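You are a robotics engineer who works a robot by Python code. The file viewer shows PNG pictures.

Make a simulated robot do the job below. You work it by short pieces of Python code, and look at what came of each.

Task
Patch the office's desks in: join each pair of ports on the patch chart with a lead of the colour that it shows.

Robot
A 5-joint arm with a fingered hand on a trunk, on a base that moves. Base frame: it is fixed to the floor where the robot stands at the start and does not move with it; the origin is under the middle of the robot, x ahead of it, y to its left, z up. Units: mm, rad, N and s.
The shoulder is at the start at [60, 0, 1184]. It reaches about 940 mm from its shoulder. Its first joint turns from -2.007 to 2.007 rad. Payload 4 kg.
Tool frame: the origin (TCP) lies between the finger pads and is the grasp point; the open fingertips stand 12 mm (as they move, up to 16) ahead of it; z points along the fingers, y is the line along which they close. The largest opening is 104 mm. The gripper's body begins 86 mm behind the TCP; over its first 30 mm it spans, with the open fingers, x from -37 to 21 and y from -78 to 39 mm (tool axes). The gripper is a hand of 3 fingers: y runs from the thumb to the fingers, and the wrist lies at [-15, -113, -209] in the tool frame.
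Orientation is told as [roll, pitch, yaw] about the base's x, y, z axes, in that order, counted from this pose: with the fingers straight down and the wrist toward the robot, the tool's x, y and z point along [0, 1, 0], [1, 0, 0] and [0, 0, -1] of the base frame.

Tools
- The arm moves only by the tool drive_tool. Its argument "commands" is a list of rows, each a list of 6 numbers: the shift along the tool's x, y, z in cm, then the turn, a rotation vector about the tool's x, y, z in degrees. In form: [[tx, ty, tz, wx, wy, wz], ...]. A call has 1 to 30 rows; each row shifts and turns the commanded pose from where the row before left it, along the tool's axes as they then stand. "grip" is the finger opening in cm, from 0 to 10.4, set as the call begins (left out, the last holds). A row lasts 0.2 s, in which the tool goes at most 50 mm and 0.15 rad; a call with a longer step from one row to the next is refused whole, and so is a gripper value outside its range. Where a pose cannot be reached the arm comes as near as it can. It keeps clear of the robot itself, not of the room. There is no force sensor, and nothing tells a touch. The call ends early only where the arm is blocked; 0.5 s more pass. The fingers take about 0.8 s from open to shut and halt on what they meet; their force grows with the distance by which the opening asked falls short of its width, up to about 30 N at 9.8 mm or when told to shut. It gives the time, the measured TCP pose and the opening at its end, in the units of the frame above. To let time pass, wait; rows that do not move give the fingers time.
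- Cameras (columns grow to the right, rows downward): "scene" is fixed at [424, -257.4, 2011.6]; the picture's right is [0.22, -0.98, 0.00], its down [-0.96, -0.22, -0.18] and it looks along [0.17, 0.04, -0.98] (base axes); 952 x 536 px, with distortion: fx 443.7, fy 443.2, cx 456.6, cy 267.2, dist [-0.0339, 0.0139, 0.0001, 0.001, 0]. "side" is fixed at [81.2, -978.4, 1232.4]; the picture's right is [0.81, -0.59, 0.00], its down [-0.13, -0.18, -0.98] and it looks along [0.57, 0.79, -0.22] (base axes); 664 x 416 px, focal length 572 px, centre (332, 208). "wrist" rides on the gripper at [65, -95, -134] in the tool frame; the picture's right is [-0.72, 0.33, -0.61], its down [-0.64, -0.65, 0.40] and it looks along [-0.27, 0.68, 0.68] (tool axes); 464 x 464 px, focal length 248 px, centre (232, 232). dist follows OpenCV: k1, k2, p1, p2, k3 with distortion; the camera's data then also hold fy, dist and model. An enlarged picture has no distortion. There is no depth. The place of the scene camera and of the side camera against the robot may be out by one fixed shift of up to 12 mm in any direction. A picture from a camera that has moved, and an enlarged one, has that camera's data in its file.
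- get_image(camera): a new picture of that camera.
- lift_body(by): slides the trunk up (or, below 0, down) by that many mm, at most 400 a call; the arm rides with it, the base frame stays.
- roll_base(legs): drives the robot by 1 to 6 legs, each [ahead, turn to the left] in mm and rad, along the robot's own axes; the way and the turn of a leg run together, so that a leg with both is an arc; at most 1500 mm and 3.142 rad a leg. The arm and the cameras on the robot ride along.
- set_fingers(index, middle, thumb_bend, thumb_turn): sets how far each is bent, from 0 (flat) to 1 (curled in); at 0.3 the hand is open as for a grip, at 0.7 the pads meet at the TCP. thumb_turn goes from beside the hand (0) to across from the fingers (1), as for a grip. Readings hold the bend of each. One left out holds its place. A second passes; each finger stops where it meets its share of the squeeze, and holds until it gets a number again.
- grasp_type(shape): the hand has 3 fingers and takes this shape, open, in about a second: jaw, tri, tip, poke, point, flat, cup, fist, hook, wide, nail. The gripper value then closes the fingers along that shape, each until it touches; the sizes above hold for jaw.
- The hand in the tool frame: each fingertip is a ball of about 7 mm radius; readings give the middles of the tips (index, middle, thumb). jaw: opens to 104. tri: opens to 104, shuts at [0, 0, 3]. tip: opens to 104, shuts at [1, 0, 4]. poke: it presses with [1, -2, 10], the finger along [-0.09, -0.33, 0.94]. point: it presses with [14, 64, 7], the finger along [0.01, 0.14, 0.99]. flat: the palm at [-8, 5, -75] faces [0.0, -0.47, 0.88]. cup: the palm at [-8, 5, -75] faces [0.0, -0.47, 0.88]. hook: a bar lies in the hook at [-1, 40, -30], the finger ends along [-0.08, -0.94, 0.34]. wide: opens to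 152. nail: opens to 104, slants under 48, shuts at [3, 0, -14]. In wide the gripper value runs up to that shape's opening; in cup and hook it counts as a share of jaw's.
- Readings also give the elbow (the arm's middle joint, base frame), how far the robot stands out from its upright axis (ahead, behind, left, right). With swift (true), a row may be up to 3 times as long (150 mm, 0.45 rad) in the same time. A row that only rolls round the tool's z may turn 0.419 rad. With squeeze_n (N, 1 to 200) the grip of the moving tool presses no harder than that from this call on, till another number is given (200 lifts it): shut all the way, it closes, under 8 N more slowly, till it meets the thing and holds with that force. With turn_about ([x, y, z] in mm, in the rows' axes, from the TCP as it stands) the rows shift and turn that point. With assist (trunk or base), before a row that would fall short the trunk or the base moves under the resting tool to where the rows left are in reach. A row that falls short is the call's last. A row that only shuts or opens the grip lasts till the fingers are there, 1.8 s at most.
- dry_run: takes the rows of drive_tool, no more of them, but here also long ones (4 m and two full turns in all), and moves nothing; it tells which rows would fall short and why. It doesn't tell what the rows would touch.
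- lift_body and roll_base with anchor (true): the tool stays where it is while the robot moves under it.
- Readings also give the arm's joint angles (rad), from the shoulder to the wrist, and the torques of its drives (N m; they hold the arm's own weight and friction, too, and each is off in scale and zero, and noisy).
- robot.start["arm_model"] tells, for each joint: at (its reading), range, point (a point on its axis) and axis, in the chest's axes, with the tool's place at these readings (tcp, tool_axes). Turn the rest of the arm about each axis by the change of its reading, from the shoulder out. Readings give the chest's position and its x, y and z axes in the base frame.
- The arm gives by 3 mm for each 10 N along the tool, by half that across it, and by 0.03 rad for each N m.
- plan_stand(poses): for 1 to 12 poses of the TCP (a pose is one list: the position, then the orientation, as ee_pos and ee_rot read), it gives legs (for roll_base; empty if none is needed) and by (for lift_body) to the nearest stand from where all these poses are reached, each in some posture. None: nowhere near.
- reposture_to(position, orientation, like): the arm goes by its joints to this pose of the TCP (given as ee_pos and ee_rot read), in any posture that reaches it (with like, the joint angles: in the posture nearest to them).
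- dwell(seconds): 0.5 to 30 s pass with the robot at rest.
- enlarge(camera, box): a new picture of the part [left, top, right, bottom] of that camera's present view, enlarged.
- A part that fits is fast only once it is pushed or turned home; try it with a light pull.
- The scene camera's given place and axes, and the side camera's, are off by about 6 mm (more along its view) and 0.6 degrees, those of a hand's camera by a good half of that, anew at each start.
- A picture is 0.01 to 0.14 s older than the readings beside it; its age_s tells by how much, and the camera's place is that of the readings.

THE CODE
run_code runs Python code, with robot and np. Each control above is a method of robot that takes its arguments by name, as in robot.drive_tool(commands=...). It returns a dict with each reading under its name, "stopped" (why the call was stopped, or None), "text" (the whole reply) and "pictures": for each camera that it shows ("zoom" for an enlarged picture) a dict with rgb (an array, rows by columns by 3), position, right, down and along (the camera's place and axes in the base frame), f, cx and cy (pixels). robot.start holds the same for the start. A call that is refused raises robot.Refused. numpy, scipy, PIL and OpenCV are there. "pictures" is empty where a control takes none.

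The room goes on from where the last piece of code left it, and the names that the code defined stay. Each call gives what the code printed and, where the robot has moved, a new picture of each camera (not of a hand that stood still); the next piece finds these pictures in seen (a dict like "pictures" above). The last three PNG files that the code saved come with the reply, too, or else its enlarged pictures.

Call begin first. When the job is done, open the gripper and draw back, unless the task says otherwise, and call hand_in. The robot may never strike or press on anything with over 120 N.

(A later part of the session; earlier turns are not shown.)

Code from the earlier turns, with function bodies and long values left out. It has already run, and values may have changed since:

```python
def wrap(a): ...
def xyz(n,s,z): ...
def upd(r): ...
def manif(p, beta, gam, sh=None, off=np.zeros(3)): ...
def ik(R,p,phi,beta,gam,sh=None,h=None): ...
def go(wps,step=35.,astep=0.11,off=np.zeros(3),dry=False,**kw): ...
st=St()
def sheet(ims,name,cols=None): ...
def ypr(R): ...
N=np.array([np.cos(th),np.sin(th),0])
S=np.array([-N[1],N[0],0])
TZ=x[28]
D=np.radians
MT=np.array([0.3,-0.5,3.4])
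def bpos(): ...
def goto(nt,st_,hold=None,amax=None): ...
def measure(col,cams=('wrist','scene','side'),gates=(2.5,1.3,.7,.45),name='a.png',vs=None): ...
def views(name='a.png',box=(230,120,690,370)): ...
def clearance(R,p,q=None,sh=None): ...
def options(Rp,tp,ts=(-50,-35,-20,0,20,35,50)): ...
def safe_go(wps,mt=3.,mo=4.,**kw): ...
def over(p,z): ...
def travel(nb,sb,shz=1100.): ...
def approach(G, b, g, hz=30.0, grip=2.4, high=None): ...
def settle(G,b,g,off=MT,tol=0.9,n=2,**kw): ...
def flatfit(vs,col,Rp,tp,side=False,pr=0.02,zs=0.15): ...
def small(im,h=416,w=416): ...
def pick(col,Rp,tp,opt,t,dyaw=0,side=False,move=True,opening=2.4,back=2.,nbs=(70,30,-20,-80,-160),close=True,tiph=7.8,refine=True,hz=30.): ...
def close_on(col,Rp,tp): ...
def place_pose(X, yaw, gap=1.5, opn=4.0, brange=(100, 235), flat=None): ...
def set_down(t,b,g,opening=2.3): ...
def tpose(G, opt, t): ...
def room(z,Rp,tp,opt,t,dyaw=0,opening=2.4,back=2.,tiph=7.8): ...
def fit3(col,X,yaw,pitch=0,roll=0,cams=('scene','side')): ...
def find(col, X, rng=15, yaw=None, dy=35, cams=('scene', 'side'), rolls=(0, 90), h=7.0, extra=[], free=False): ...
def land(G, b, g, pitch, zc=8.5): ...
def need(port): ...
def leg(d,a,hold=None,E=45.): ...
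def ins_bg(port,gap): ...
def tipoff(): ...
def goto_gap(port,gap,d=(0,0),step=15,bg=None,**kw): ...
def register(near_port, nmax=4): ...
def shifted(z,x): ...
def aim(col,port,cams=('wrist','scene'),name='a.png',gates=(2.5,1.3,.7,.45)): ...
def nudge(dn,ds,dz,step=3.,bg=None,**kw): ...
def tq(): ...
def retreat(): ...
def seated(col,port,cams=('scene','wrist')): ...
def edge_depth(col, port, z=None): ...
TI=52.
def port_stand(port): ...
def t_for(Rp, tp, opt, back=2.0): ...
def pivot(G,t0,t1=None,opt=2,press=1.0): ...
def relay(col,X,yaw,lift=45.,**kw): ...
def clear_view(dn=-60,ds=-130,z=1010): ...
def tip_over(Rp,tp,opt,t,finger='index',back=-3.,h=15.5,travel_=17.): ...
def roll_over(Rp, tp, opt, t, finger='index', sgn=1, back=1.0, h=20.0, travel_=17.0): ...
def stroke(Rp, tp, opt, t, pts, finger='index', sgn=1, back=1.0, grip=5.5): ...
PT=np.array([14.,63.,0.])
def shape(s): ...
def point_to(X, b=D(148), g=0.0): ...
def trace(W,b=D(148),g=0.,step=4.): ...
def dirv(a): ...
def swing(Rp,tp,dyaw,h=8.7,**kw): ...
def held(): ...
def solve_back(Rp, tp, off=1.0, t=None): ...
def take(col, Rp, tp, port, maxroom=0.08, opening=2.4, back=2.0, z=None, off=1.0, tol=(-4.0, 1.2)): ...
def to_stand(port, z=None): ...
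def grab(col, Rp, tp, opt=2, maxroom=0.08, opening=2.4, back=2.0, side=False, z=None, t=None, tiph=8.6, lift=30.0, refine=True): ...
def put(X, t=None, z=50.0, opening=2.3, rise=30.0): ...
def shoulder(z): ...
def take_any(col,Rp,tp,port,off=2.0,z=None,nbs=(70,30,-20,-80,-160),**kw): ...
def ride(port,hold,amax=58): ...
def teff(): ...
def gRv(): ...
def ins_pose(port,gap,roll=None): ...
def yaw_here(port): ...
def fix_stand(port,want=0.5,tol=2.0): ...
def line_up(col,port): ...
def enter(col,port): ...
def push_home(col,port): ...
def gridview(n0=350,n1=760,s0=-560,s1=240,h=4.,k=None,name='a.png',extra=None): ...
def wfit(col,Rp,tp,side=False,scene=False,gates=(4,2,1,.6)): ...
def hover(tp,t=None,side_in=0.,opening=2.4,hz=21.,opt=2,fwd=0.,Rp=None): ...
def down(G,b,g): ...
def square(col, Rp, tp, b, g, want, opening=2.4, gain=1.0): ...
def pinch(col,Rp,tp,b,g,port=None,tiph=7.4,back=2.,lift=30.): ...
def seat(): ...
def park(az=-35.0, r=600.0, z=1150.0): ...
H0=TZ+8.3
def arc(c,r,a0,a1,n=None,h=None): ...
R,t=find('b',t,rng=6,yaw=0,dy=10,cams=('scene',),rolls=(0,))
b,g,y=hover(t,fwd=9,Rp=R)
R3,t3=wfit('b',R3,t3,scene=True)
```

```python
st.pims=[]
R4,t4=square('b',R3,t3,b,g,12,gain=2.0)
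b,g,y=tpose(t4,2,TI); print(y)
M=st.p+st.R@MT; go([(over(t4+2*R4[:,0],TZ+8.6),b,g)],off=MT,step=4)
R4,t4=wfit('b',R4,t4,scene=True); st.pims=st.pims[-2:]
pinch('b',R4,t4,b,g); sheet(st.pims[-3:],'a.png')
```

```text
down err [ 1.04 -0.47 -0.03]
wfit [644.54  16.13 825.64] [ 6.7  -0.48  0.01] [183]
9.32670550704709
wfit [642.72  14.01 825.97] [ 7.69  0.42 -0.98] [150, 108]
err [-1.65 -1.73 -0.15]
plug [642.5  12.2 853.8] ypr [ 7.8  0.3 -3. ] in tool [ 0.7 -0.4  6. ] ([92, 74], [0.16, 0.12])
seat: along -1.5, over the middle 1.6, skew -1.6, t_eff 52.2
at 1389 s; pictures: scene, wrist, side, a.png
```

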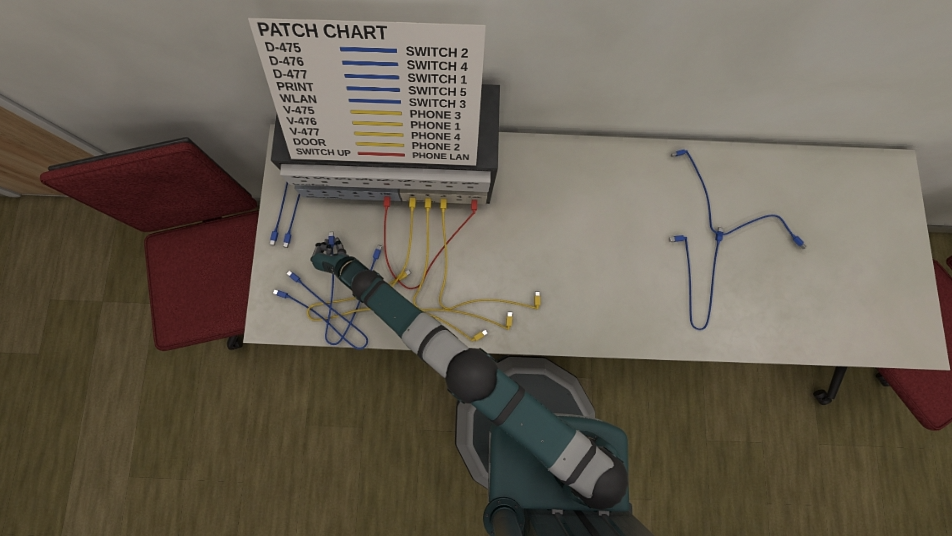

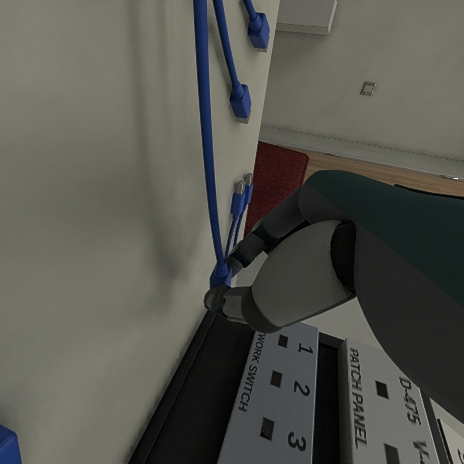

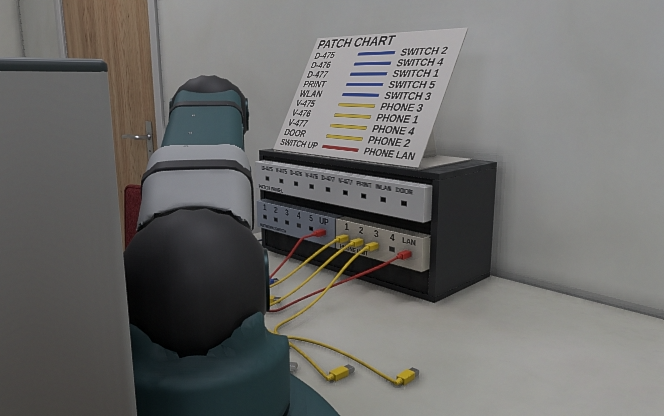

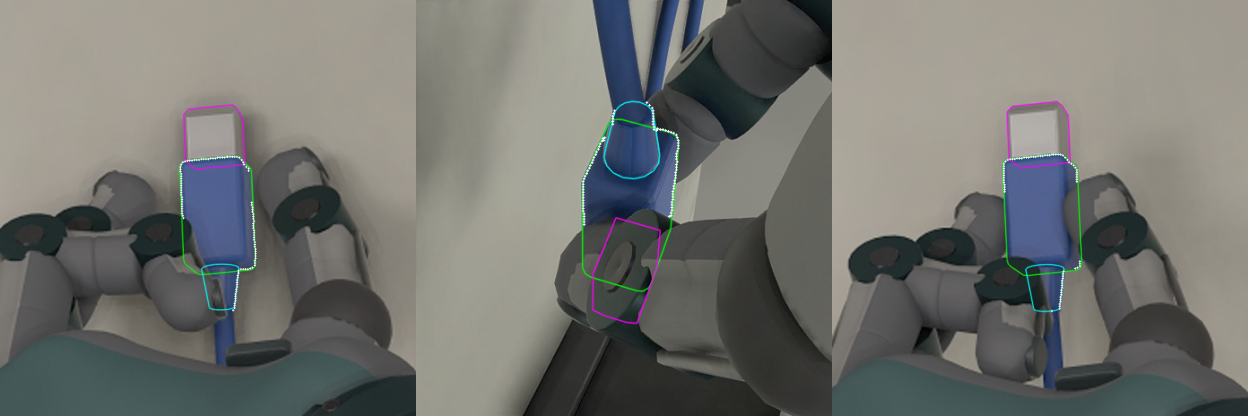

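```python
lib20='''
def tilt_go(W,opt=2,step=22,**kw):
    wps=[]
    for n,s,h,t_ in W:
        X=xyz(n,s,TZ+h); b,g,y=tpose(X,opt,t_); wps.append((X,b,g))
    return safe_go(wps,off=MT,step=step,astep=0.1,**kw)
'''
exec(lib20)
tilt_go([(625,0,110,68),(600,-15,210,88),(590,-30,320,103)],step=18)
upd(robot.lift_body(by=110.))
measure('b',cams=('wrist',),name=None); seat(); z=views('a.png',(230,150,520,370))
```

```text
plug [ 592.1  -28.4 1249.8] ypr [  9.  -54.    6.4] in tool [ 1.5 -0.7  5.8] ([69], [0.16])
seat: along -0.8, over the middle 1.5, skew -4.8, t_eff 48.8
at 1395 s; pictures: scene, wrist, side, a.png
```

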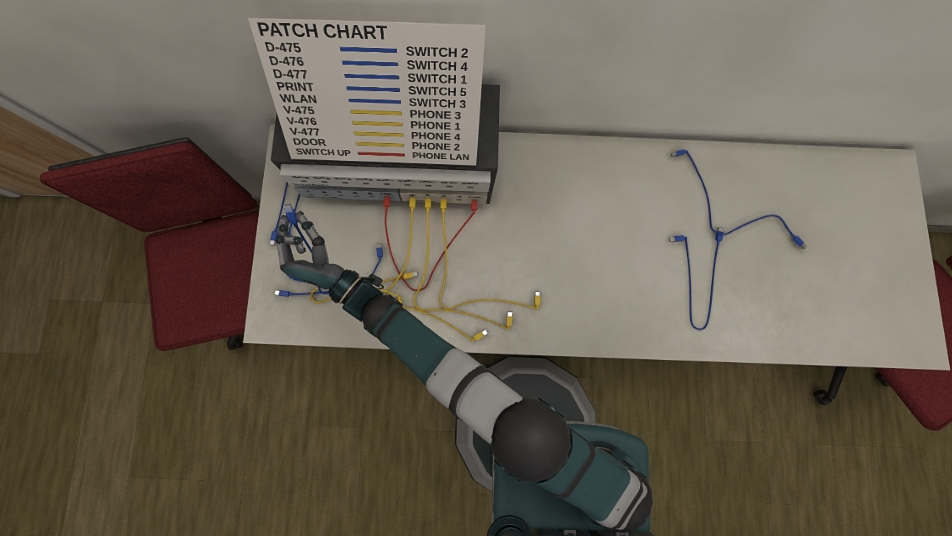

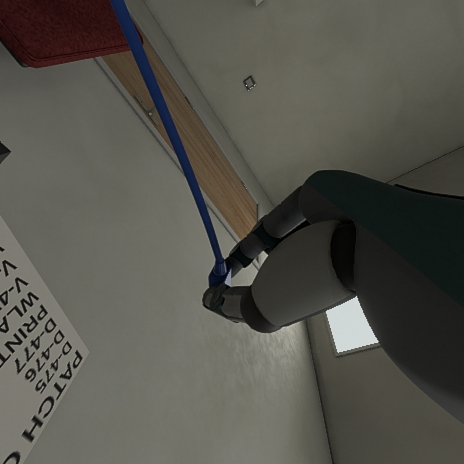

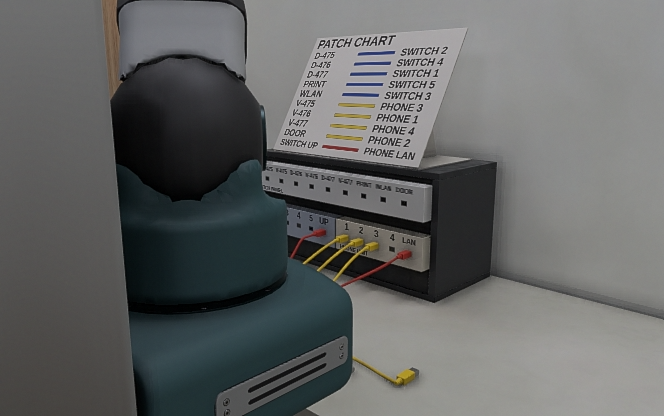

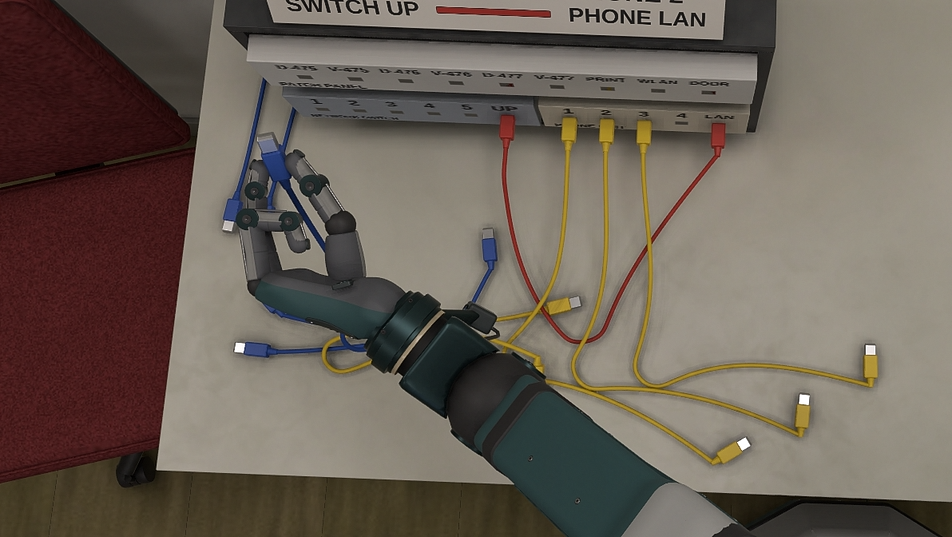

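```python
tilt_go([(595,-50,520,115)],step=18)
upd(robot.lift_body(by=110.))
tilt_go([(680,-90,640,122)],step=18)
print(held()); z=views('a.png',(230,150,520,370))
```

```text
True
at 1400 s; pictures: scene, wrist, side, a.png
```

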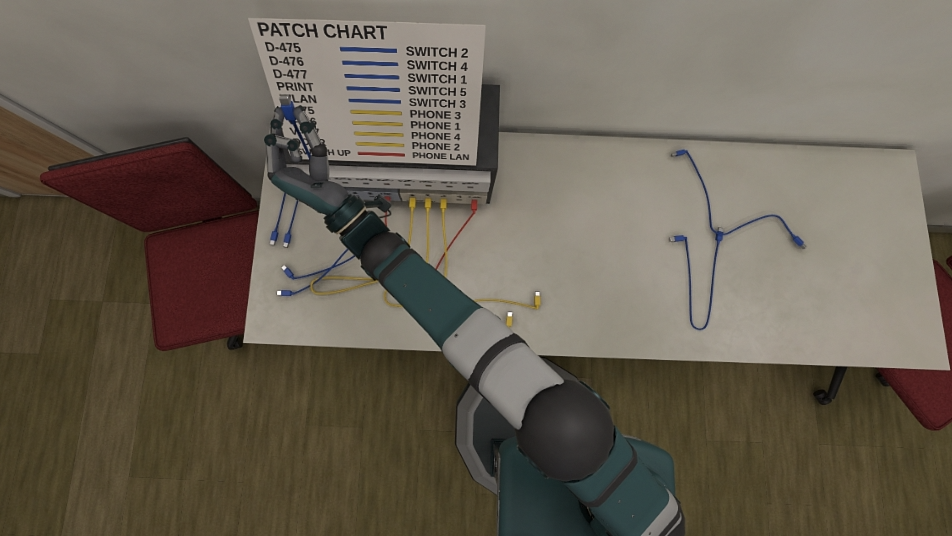

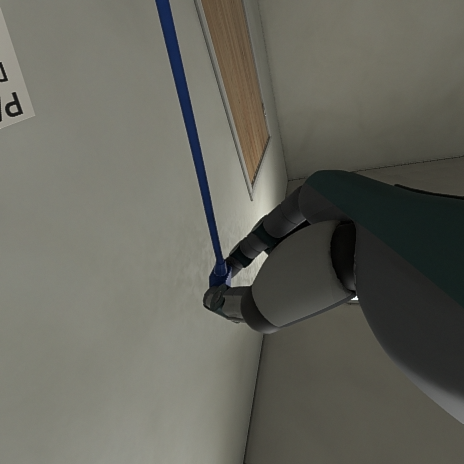

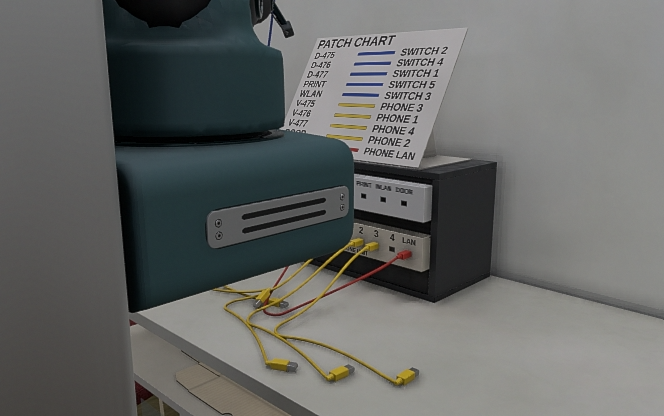

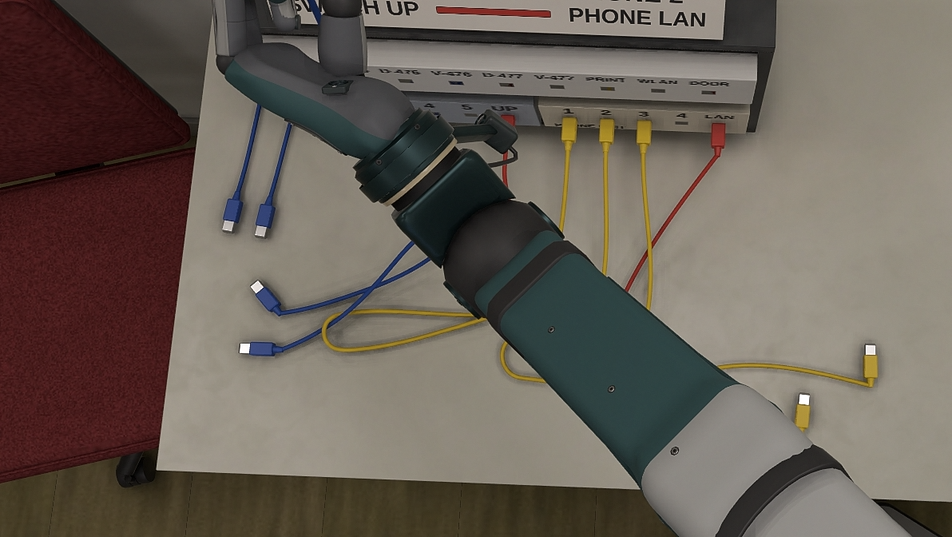

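```python
tilt_go([(660,-230,660,122)],step=15)
print(held()); z=views('a.png',(230,150,520,370))
```

```text
True
at 1406 s; pictures: scene, wrist, side, a.png
```

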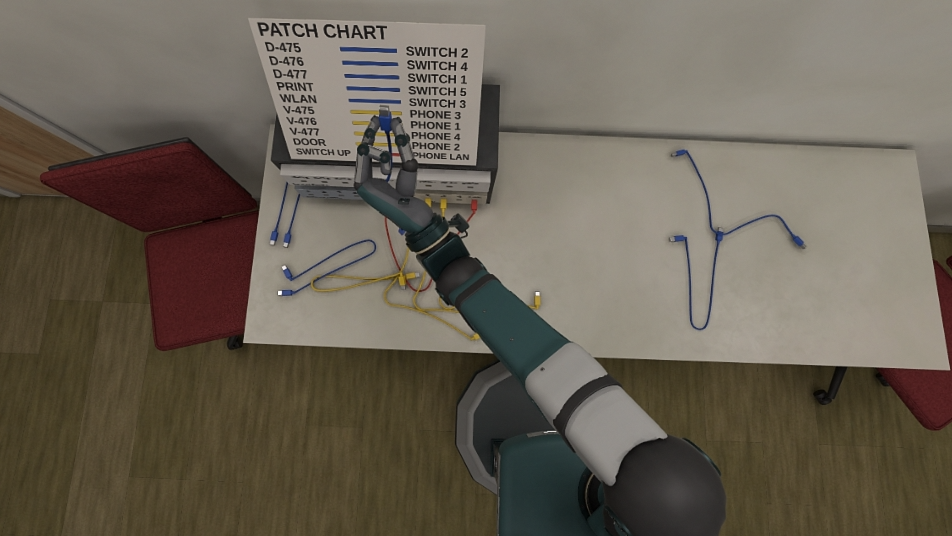

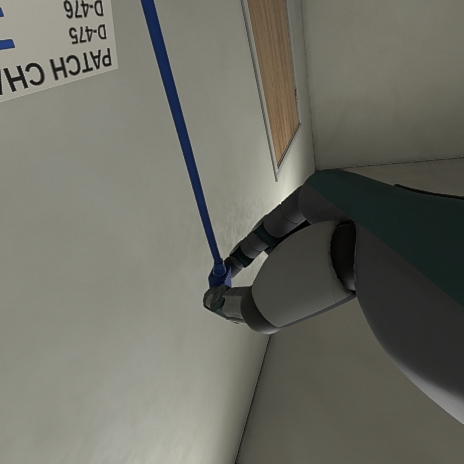

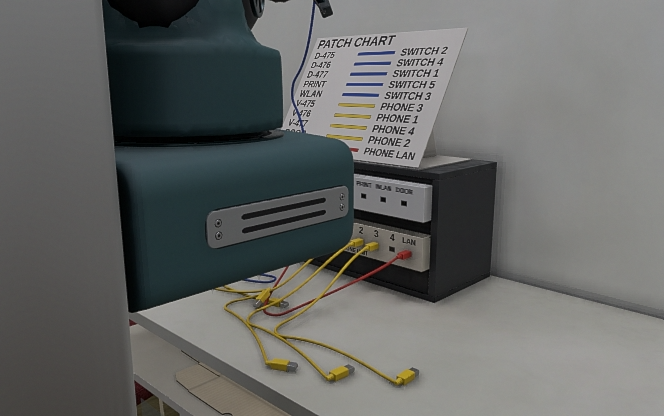

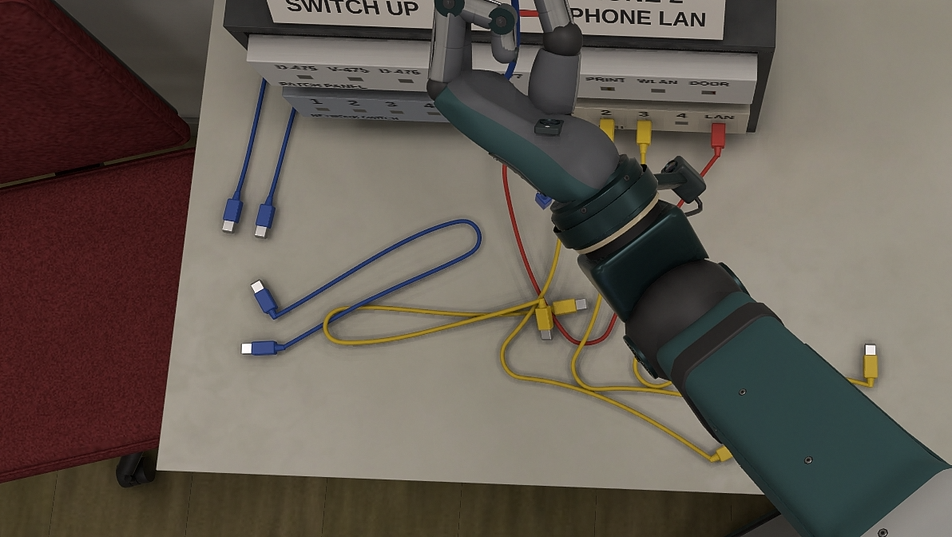

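```python
tilt_go([(690,-500,650,122)],step=22)
upd(robot.lift_body(by=-140.))
tilt_go([(690,-400,440,110),(690,-260,300,92),(690,-150,190,72),(690,-100,130,54)],step=20)
measure('b',cams=('wrist','scene'),name='b.png'); seat(); print(yaw_here('S5')); z=views('a.png',(300,160,590,323))
```

```text
plug [ 692.6 -101.8  949.3] ypr [ -1.5 -14.6  -2.5] in tool [ 0.2 -1.5  5.5] ([99, 70], [0.13, 0.25])
seat: along -1.7, over the middle 1.5, skew -3.7, t_eff 39.4
(np.float64(-5.228042041737315), np.float64(615.0481520051819))
at 1422 s; pictures: scene, wrist, side, b.png, a.png
```

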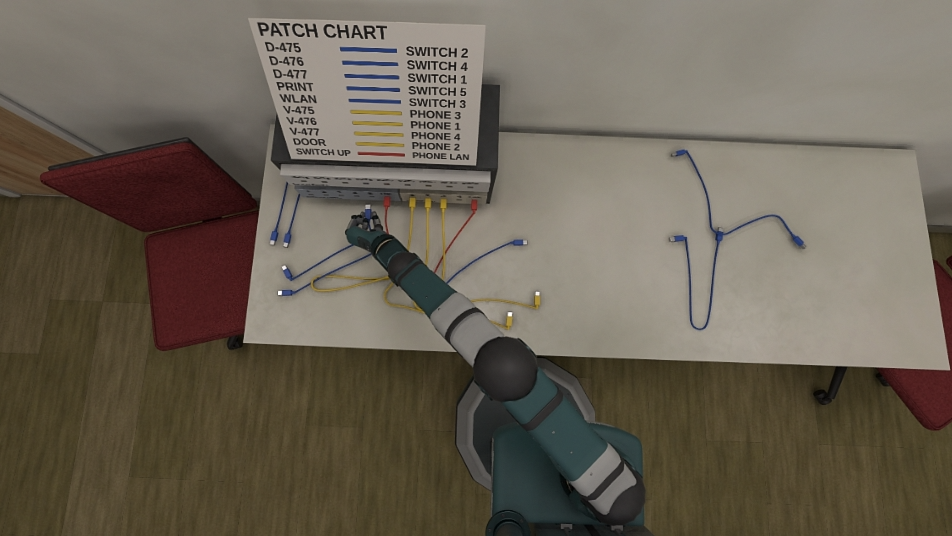

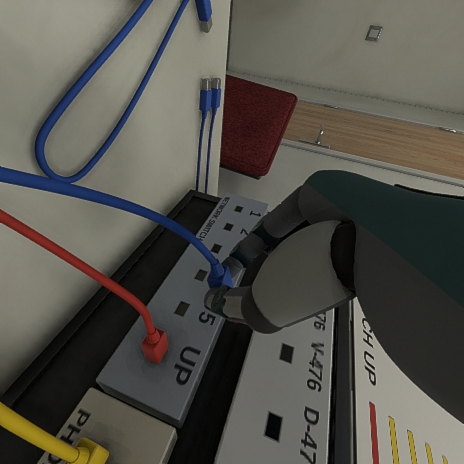

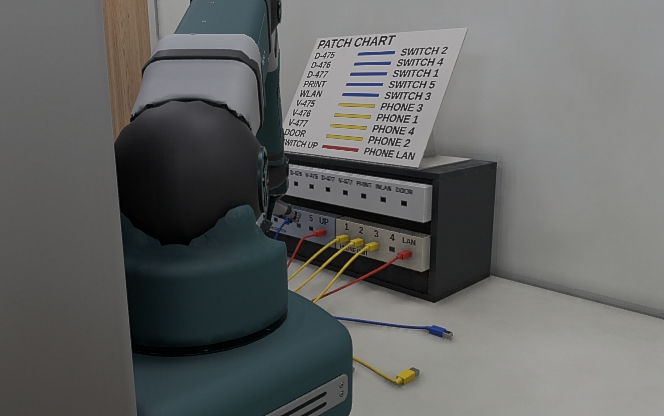

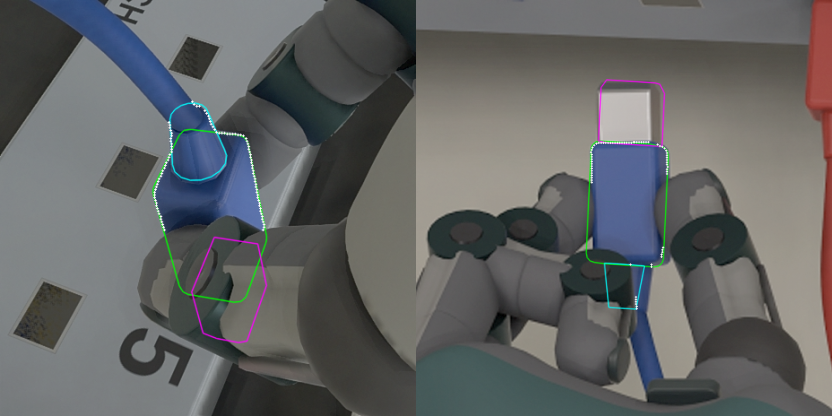

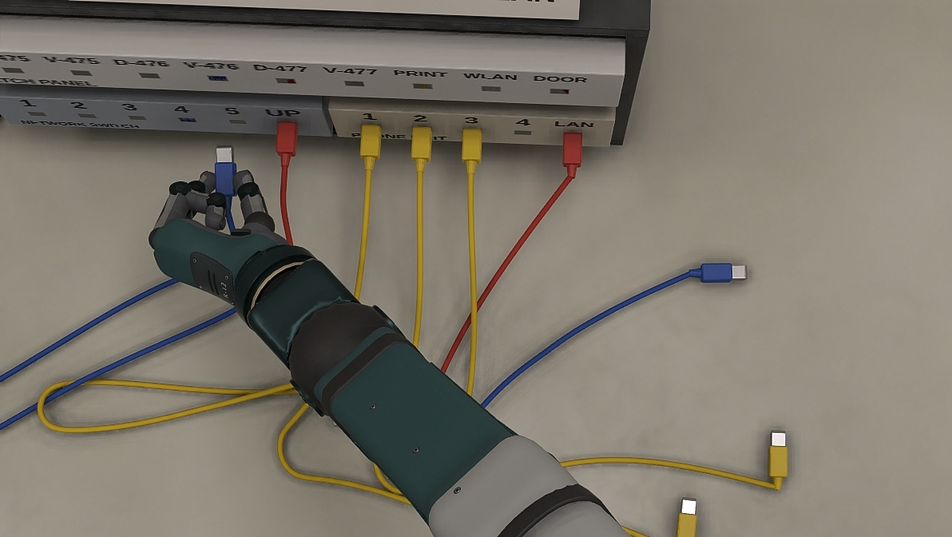

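```python
line_up('b','S5'); seat(); sheet(st.ims,'a.png'); print(bpos())
```

```text
tip [-11.85   1.85   0.57] ypr [ -1.1 -14.4   1.8] reg 3 ([96, 72], [0.13, 0.12])
tip [-3.71  1.28  0.72] ypr [ -1.4 -15.5   2.1] reg 3 ([98, 79], [0.14, 0.08])
tip [-2.22  0.11  0.84] ypr [ -1.5 -15.8   1.9] reg 4 ([99, 81], [0.14, 0.11])
seat: along -1.8, over the middle 2.6, skew 0.4, t_eff 36.6
(np.float64(67.92002919108174), np.float64(-623.9189046940977), np.float64(0.003464005473095888))
at 1428 s; pictures: scene, wrist, side, a.png
```

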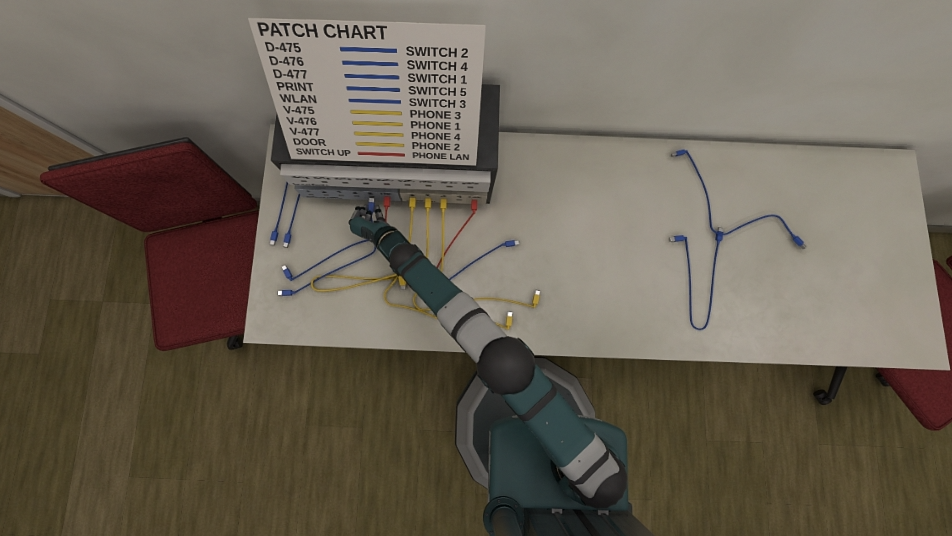

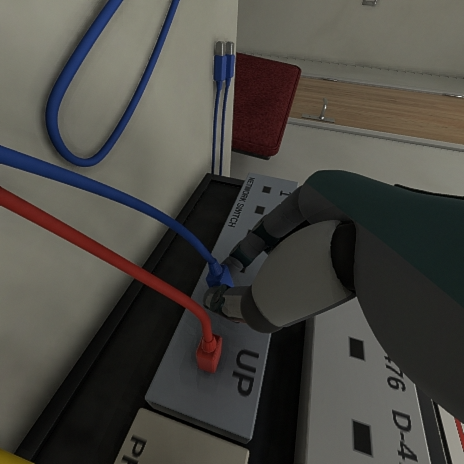

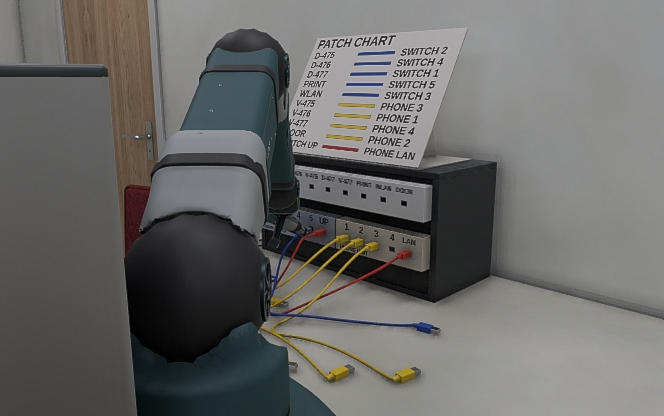

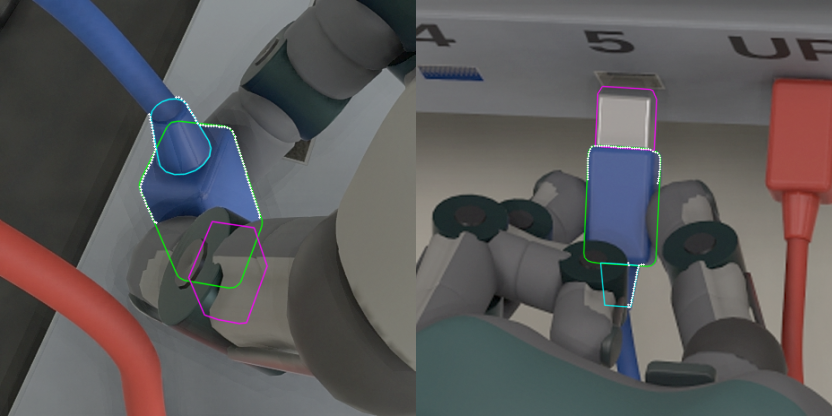

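```python
enter('b','S5'); push_home('b','S5'); print('UP edge',edge_depth('r','UP')[0])
park(-25,z=1100); o=gridview(330,800,-620,240,name='b.png')
```

```text
tip [1.9  0.21 0.19] ypr [ -2.3 -15.1   2.6] reg 4 ([98, 81], [0.13, 0.12])
tip [ 3.81 -0.02  0.12] ypr [-2.9 -0.7  2.4] reg 4 ([92, 57], [0.11, 0.09])
 J1 0.8
tip [4.97 0.24 0.04] ypr [ 1.  -0.9 -2.1] reg 4 ([93, 72], [0.14, 0.13])
 J1 2.9 edge -8.6
tip [8.35 0.11 0.29] ypr [ 0.8 -0.8 -1.7] reg 4 ([91, 78], [0.12, 0.14])
 J1 5.2 edge -5.1
tip [13.57  0.21  0.47] ypr [-0.2 -1.7 -1.2] reg 4 ([89, 80], [0.17, 0.16])
 J1 5.5 edge 0.1
 pull J1 -2.3 edge -0.0
S5 edge after release -0.1
UP edge 0.09999999999994458
at 1446 s; pictures: scene, wrist, side, a.png, b.png
```

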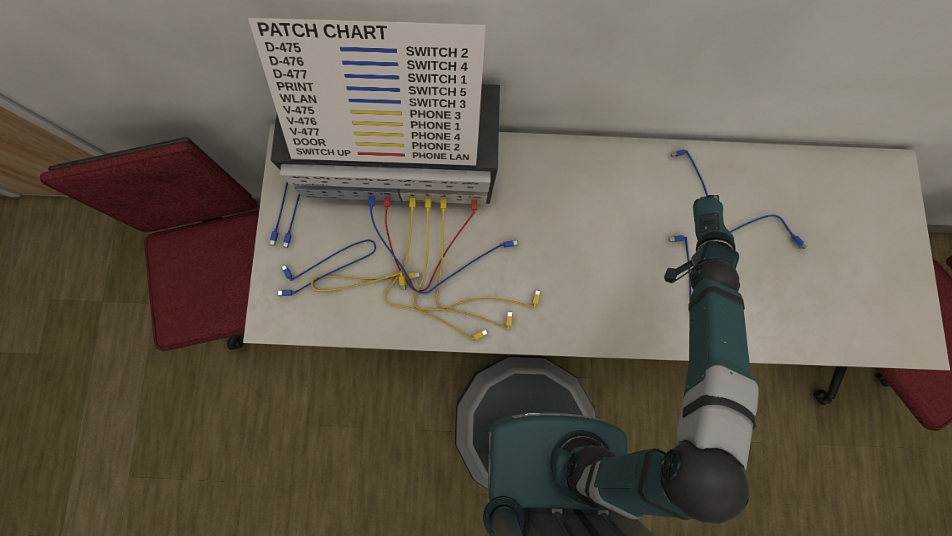

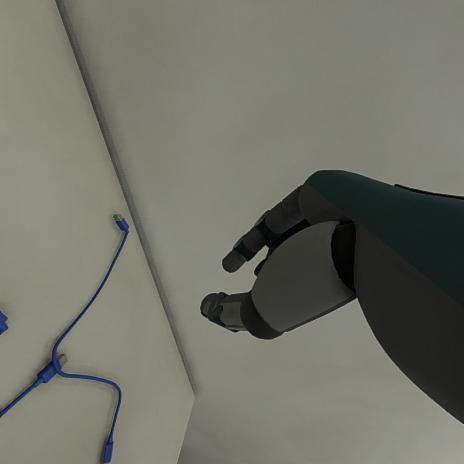

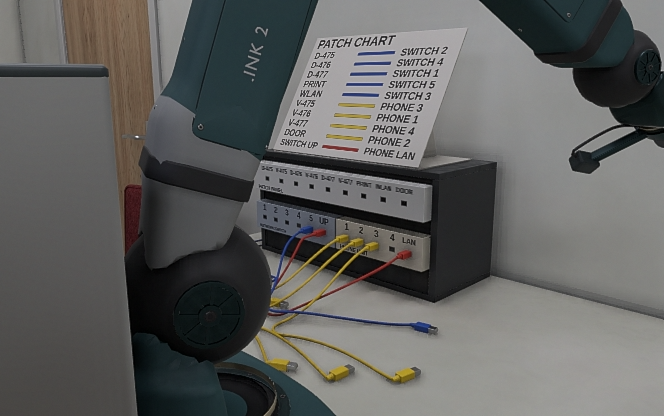

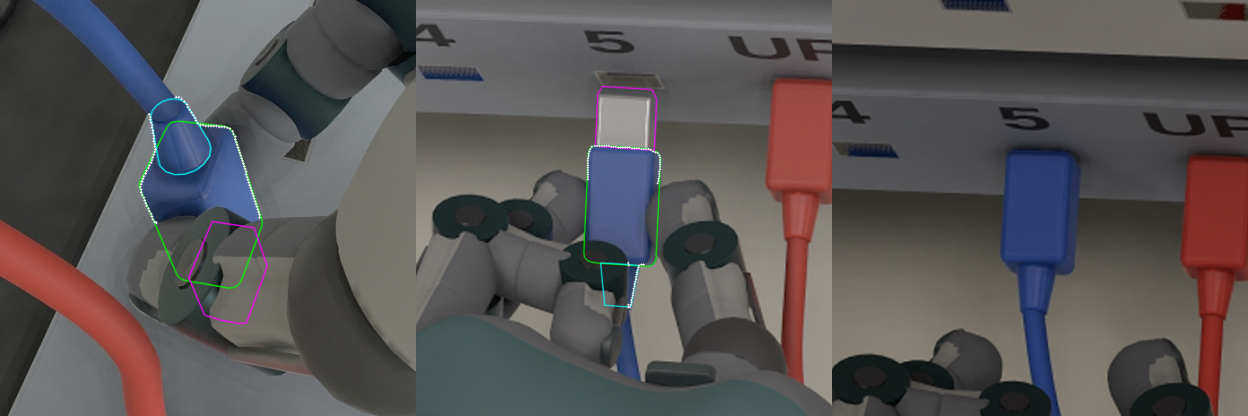

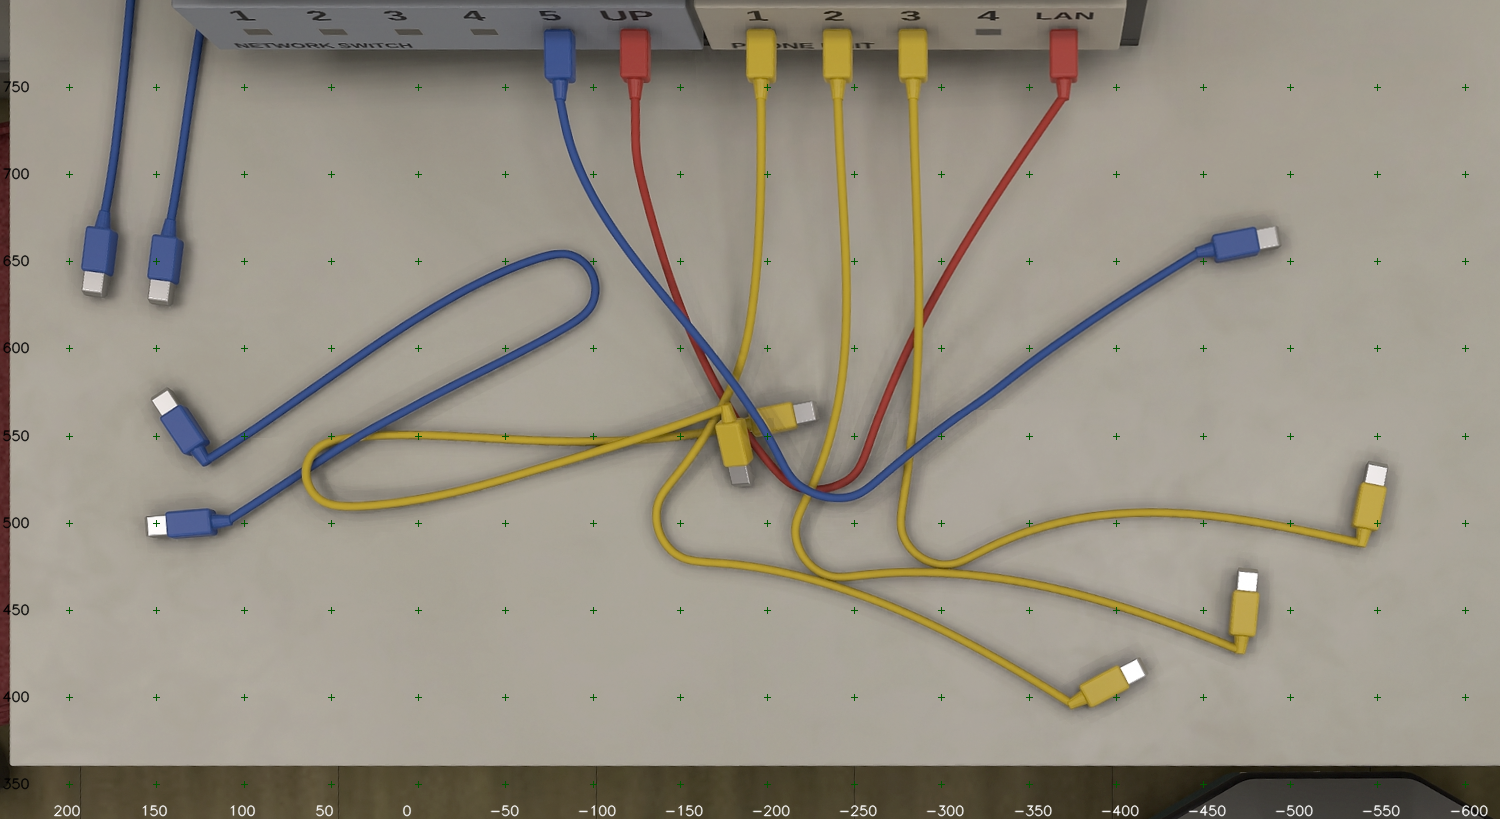

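```python
lib21='''
def to_port_stand(port,ds=0.,nb=70):
    s=port_stand(port)[1]+ds; n0,s0,h=bpos()
    if abs(s0-s)>10 or abs(n0-nb)>6:
        if st.sh[2]<1050 or st.sh[2]>1200: shoulder(1100)
        park(np.degrees(h),z=1120); goto(nb,s)
    print('base',np.round(bpos(),2))
def want_yaw(tp,off=1.5): return tpose(tp,2,TI)[2]+off
def dyaw_for(R,t):
    y0=ypr(R)[0]; J=t-23*R[:,0]; y=y0
    for _ in range(3): y=want_yaw(J+23*dirv(D(y)))
    return np.degrees(wrap(D(y-y0))),J
def aside(ds=-170,z=1040):
    M=st.p+st.R@MT; v=(M-st.sh)*[1,1,0]; a=np.degrees(np.arctan2(v@S,v@N)); park(a-28,r=max(560,min(680,np.linalg.norm(v))),z=z)
def turn_plug(col,R,t,dy=None,extra=7.,**kw):
    if dy is None: dy,J=dyaw_for(R,t)
    print('swing by %.0f'%dy); X=swing(R,t,dy+np.sign(dy)*extra,**kw); aside()
    return find(col,X,rng=18,yaw=ypr(R)[0]+dy,dy=40,cams=('scene',),rolls=(0,))
def get(col,R,t,side_in=0.,tol=3.2,gain=1.0,n=3,lift=30.,off=1.5):
    dy=np.degrees(wrap(D(want_yaw(t,off)-ypr(R)[0]))); assert abs(dy)<22,dy
    b,g,y=hover(t,fwd=9 if abs(dy)>tol else 0,Rp=R,side_in=side_in); R2,t2=wfit(col,R,t)
    if st.nfit<60 or np.linalg.norm(t2-t)>4.5: sheet(st.pims,'a.png'); raise RuntimeError('plug not where expected')
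    t=(t+t2)/2
    for i in range(n):
        dy=np.degrees(wrap(D(want_yaw(t,off)-ypr(R)[0])))
        if abs(dy)<tol: break
        R,t=square(col,R,t,b,g,ypr(R)[0]+dy,gain=gain); R,t=wfit(col,R,t,scene=True); b,g,y=tpose(t,2,TI)
    dy=np.degrees(wrap(D(want_yaw(t,off)-ypr(R)[0]))); st.last=(R,t,b,g)
    if abs(dy)>tol+2: sheet(st.pims[-2:],'a.png'); raise RuntimeError('not square %.1f'%dy)
    st.pims=st.pims[-1:]; pinch(col,R,t,b,g,lift=lift); sheet(st.pims,'b.png')
'''
exec(lib21)
to_port_stand('PRINT'); shoulder(1130); park(-15,z=1100)
R,t=find('b',xyz(659,-468,TZ+6),rng=10,yaw=-80,dy=15,cams=('scene',),rolls=(0,90)); sheet(st.fims,'b.png')
R,t=turn_plug('b',R,t); print(want_yaw(t)); sheet(st.fims,'a.png')
```

```text
base [  70.56 -813.73    0.01]
found b [ 659.41 -468.03  827.21] ypr [-79.53  -8.25  82.55] det 0.94 n [165] score 129
swing by 73
down err [-1.58  0.19  1.18]
found b [ 689.72 -444.7   825.9 ] ypr [-30.82  -2.89   1.77] det 0.93 n [136] score 122
-6.481486041385961
at 1487 s; pictures: scene, wrist, side, b.png, a.png
```

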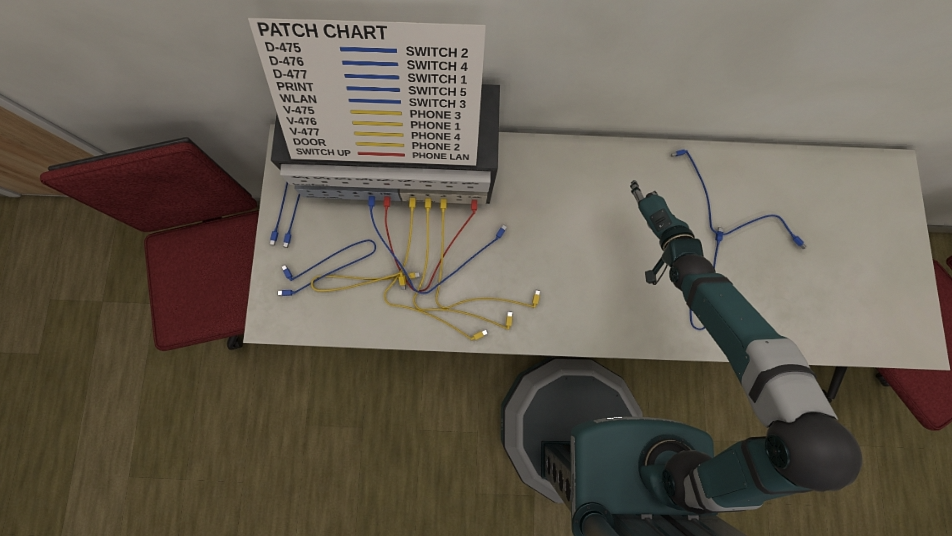

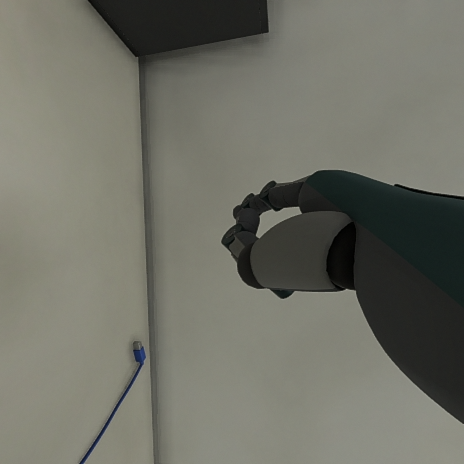

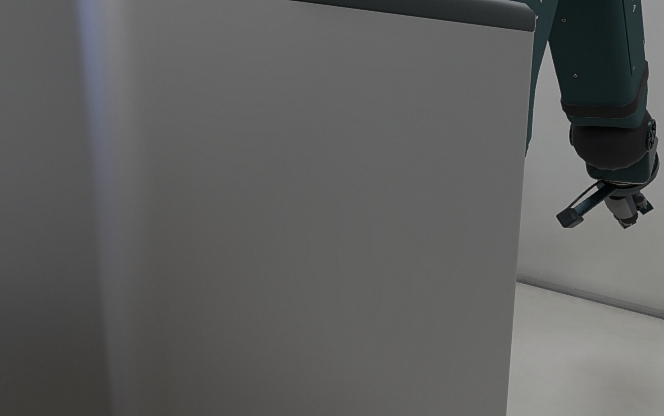

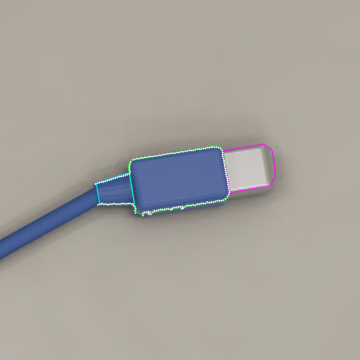

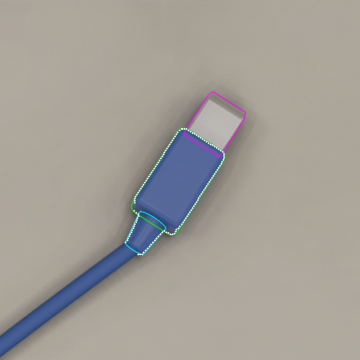

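```python
R,t=turn_plug('b',R,t,extra=14); print(want_yaw(t))
b,g,y=hover(t,Rp=R); R2,t2=wfit('b',R,t,scene=True); sheet(st.pims,'a.png')
```

```text
swing by 25
down err [ 0.16 -0.83 -1.97]
found b [ 697.61 -428.66  825.9 ] ypr [-5.39 -2.61 -2.59] det 0.93 n [155] score 135
-5.783270663078797
hand yaw -7.3
wfit [ 697.29 -428.78  827.19] [-5.23 -0.21 -2.96] [166, 48]
at 1510 s; pictures: scene, wrist, side, a.png
```

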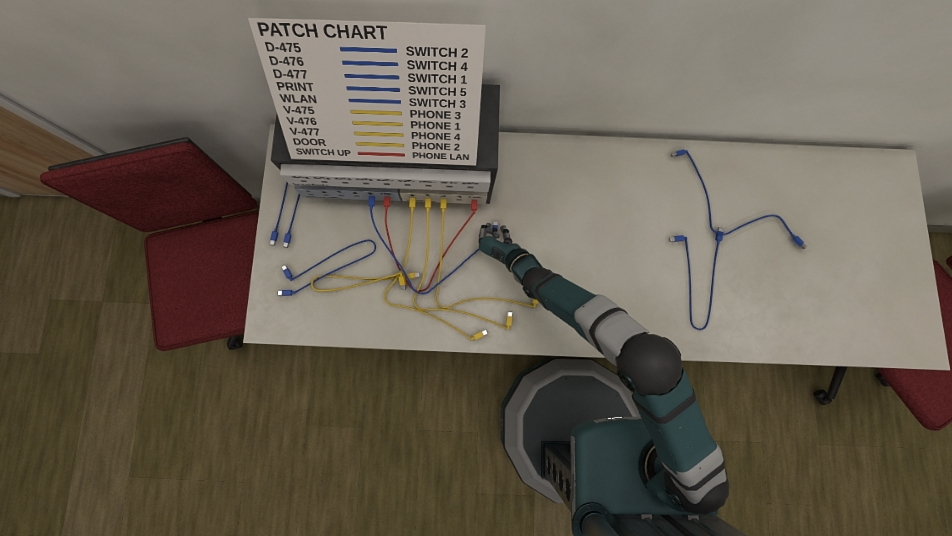

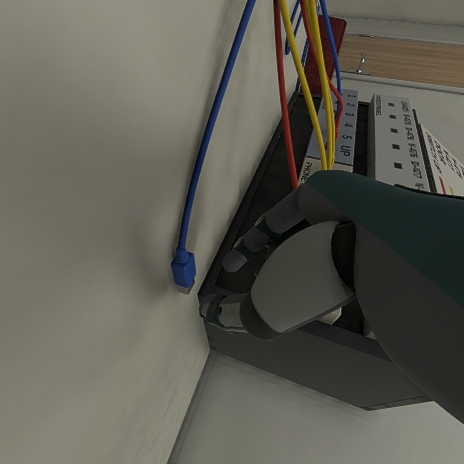

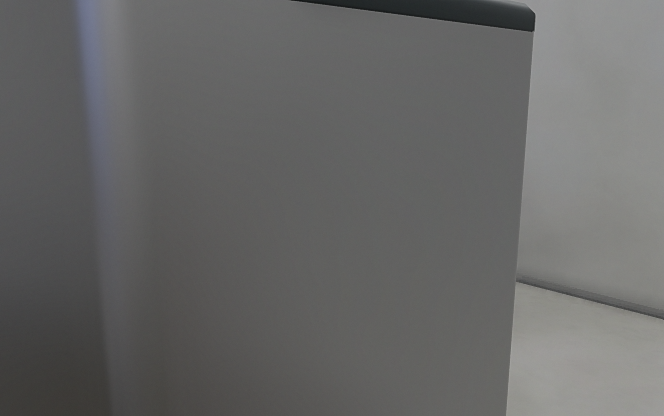

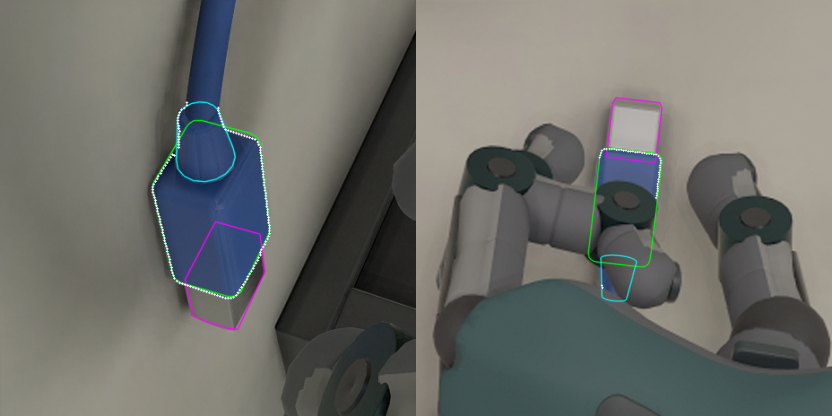

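```python
st.pims=[]; pinch('b',R2,t2,b,g); sheet(st.pims,'b.png')
tilt_go([(670,-420,120,TI),(665,-330,195,TI),(680,-253,197,TI)],step=16)
line_up('b','PRINT'); seat(); sheet(st.ims,'a.png')
```

```text
down err [-0.7  -0.74  1.37]
plug [ 696.5 -430.5  856.1] ypr [-7.  -0.5 -1.4] in tool [ 1.5 -0.6  5.3] ([91, 65], [0.13, 0.13])
seat: along -0.9, over the middle 1.3, skew 0.1, t_eff 51.7
tip [-12.76  -2.54  -0.63] ypr [0.9 0.9 2. ] reg 3 ([92, 69], [0.15, 0.08])
tip [-9.68  0.3  -0.23] ypr [ 2.  -0.3  0. ] reg 3 ([90, 70], [0.14, 0.13])
tip [-3.92  0.32  0.03] ypr [ 1.7 -0.5 -0. ] reg 3 ([91, 71], [0.15, 0.13])
tip [-2.35  0.01 -0.41] ypr [ 1.7 -0.4  0.1] reg 3 ([93, 71], [0.14, 0.14])
seat: along -1.8, over the middle 2.0, skew -0.3, t_eff 52.2
at 1525 s; pictures: scene, wrist, side, b.png, a.png
```

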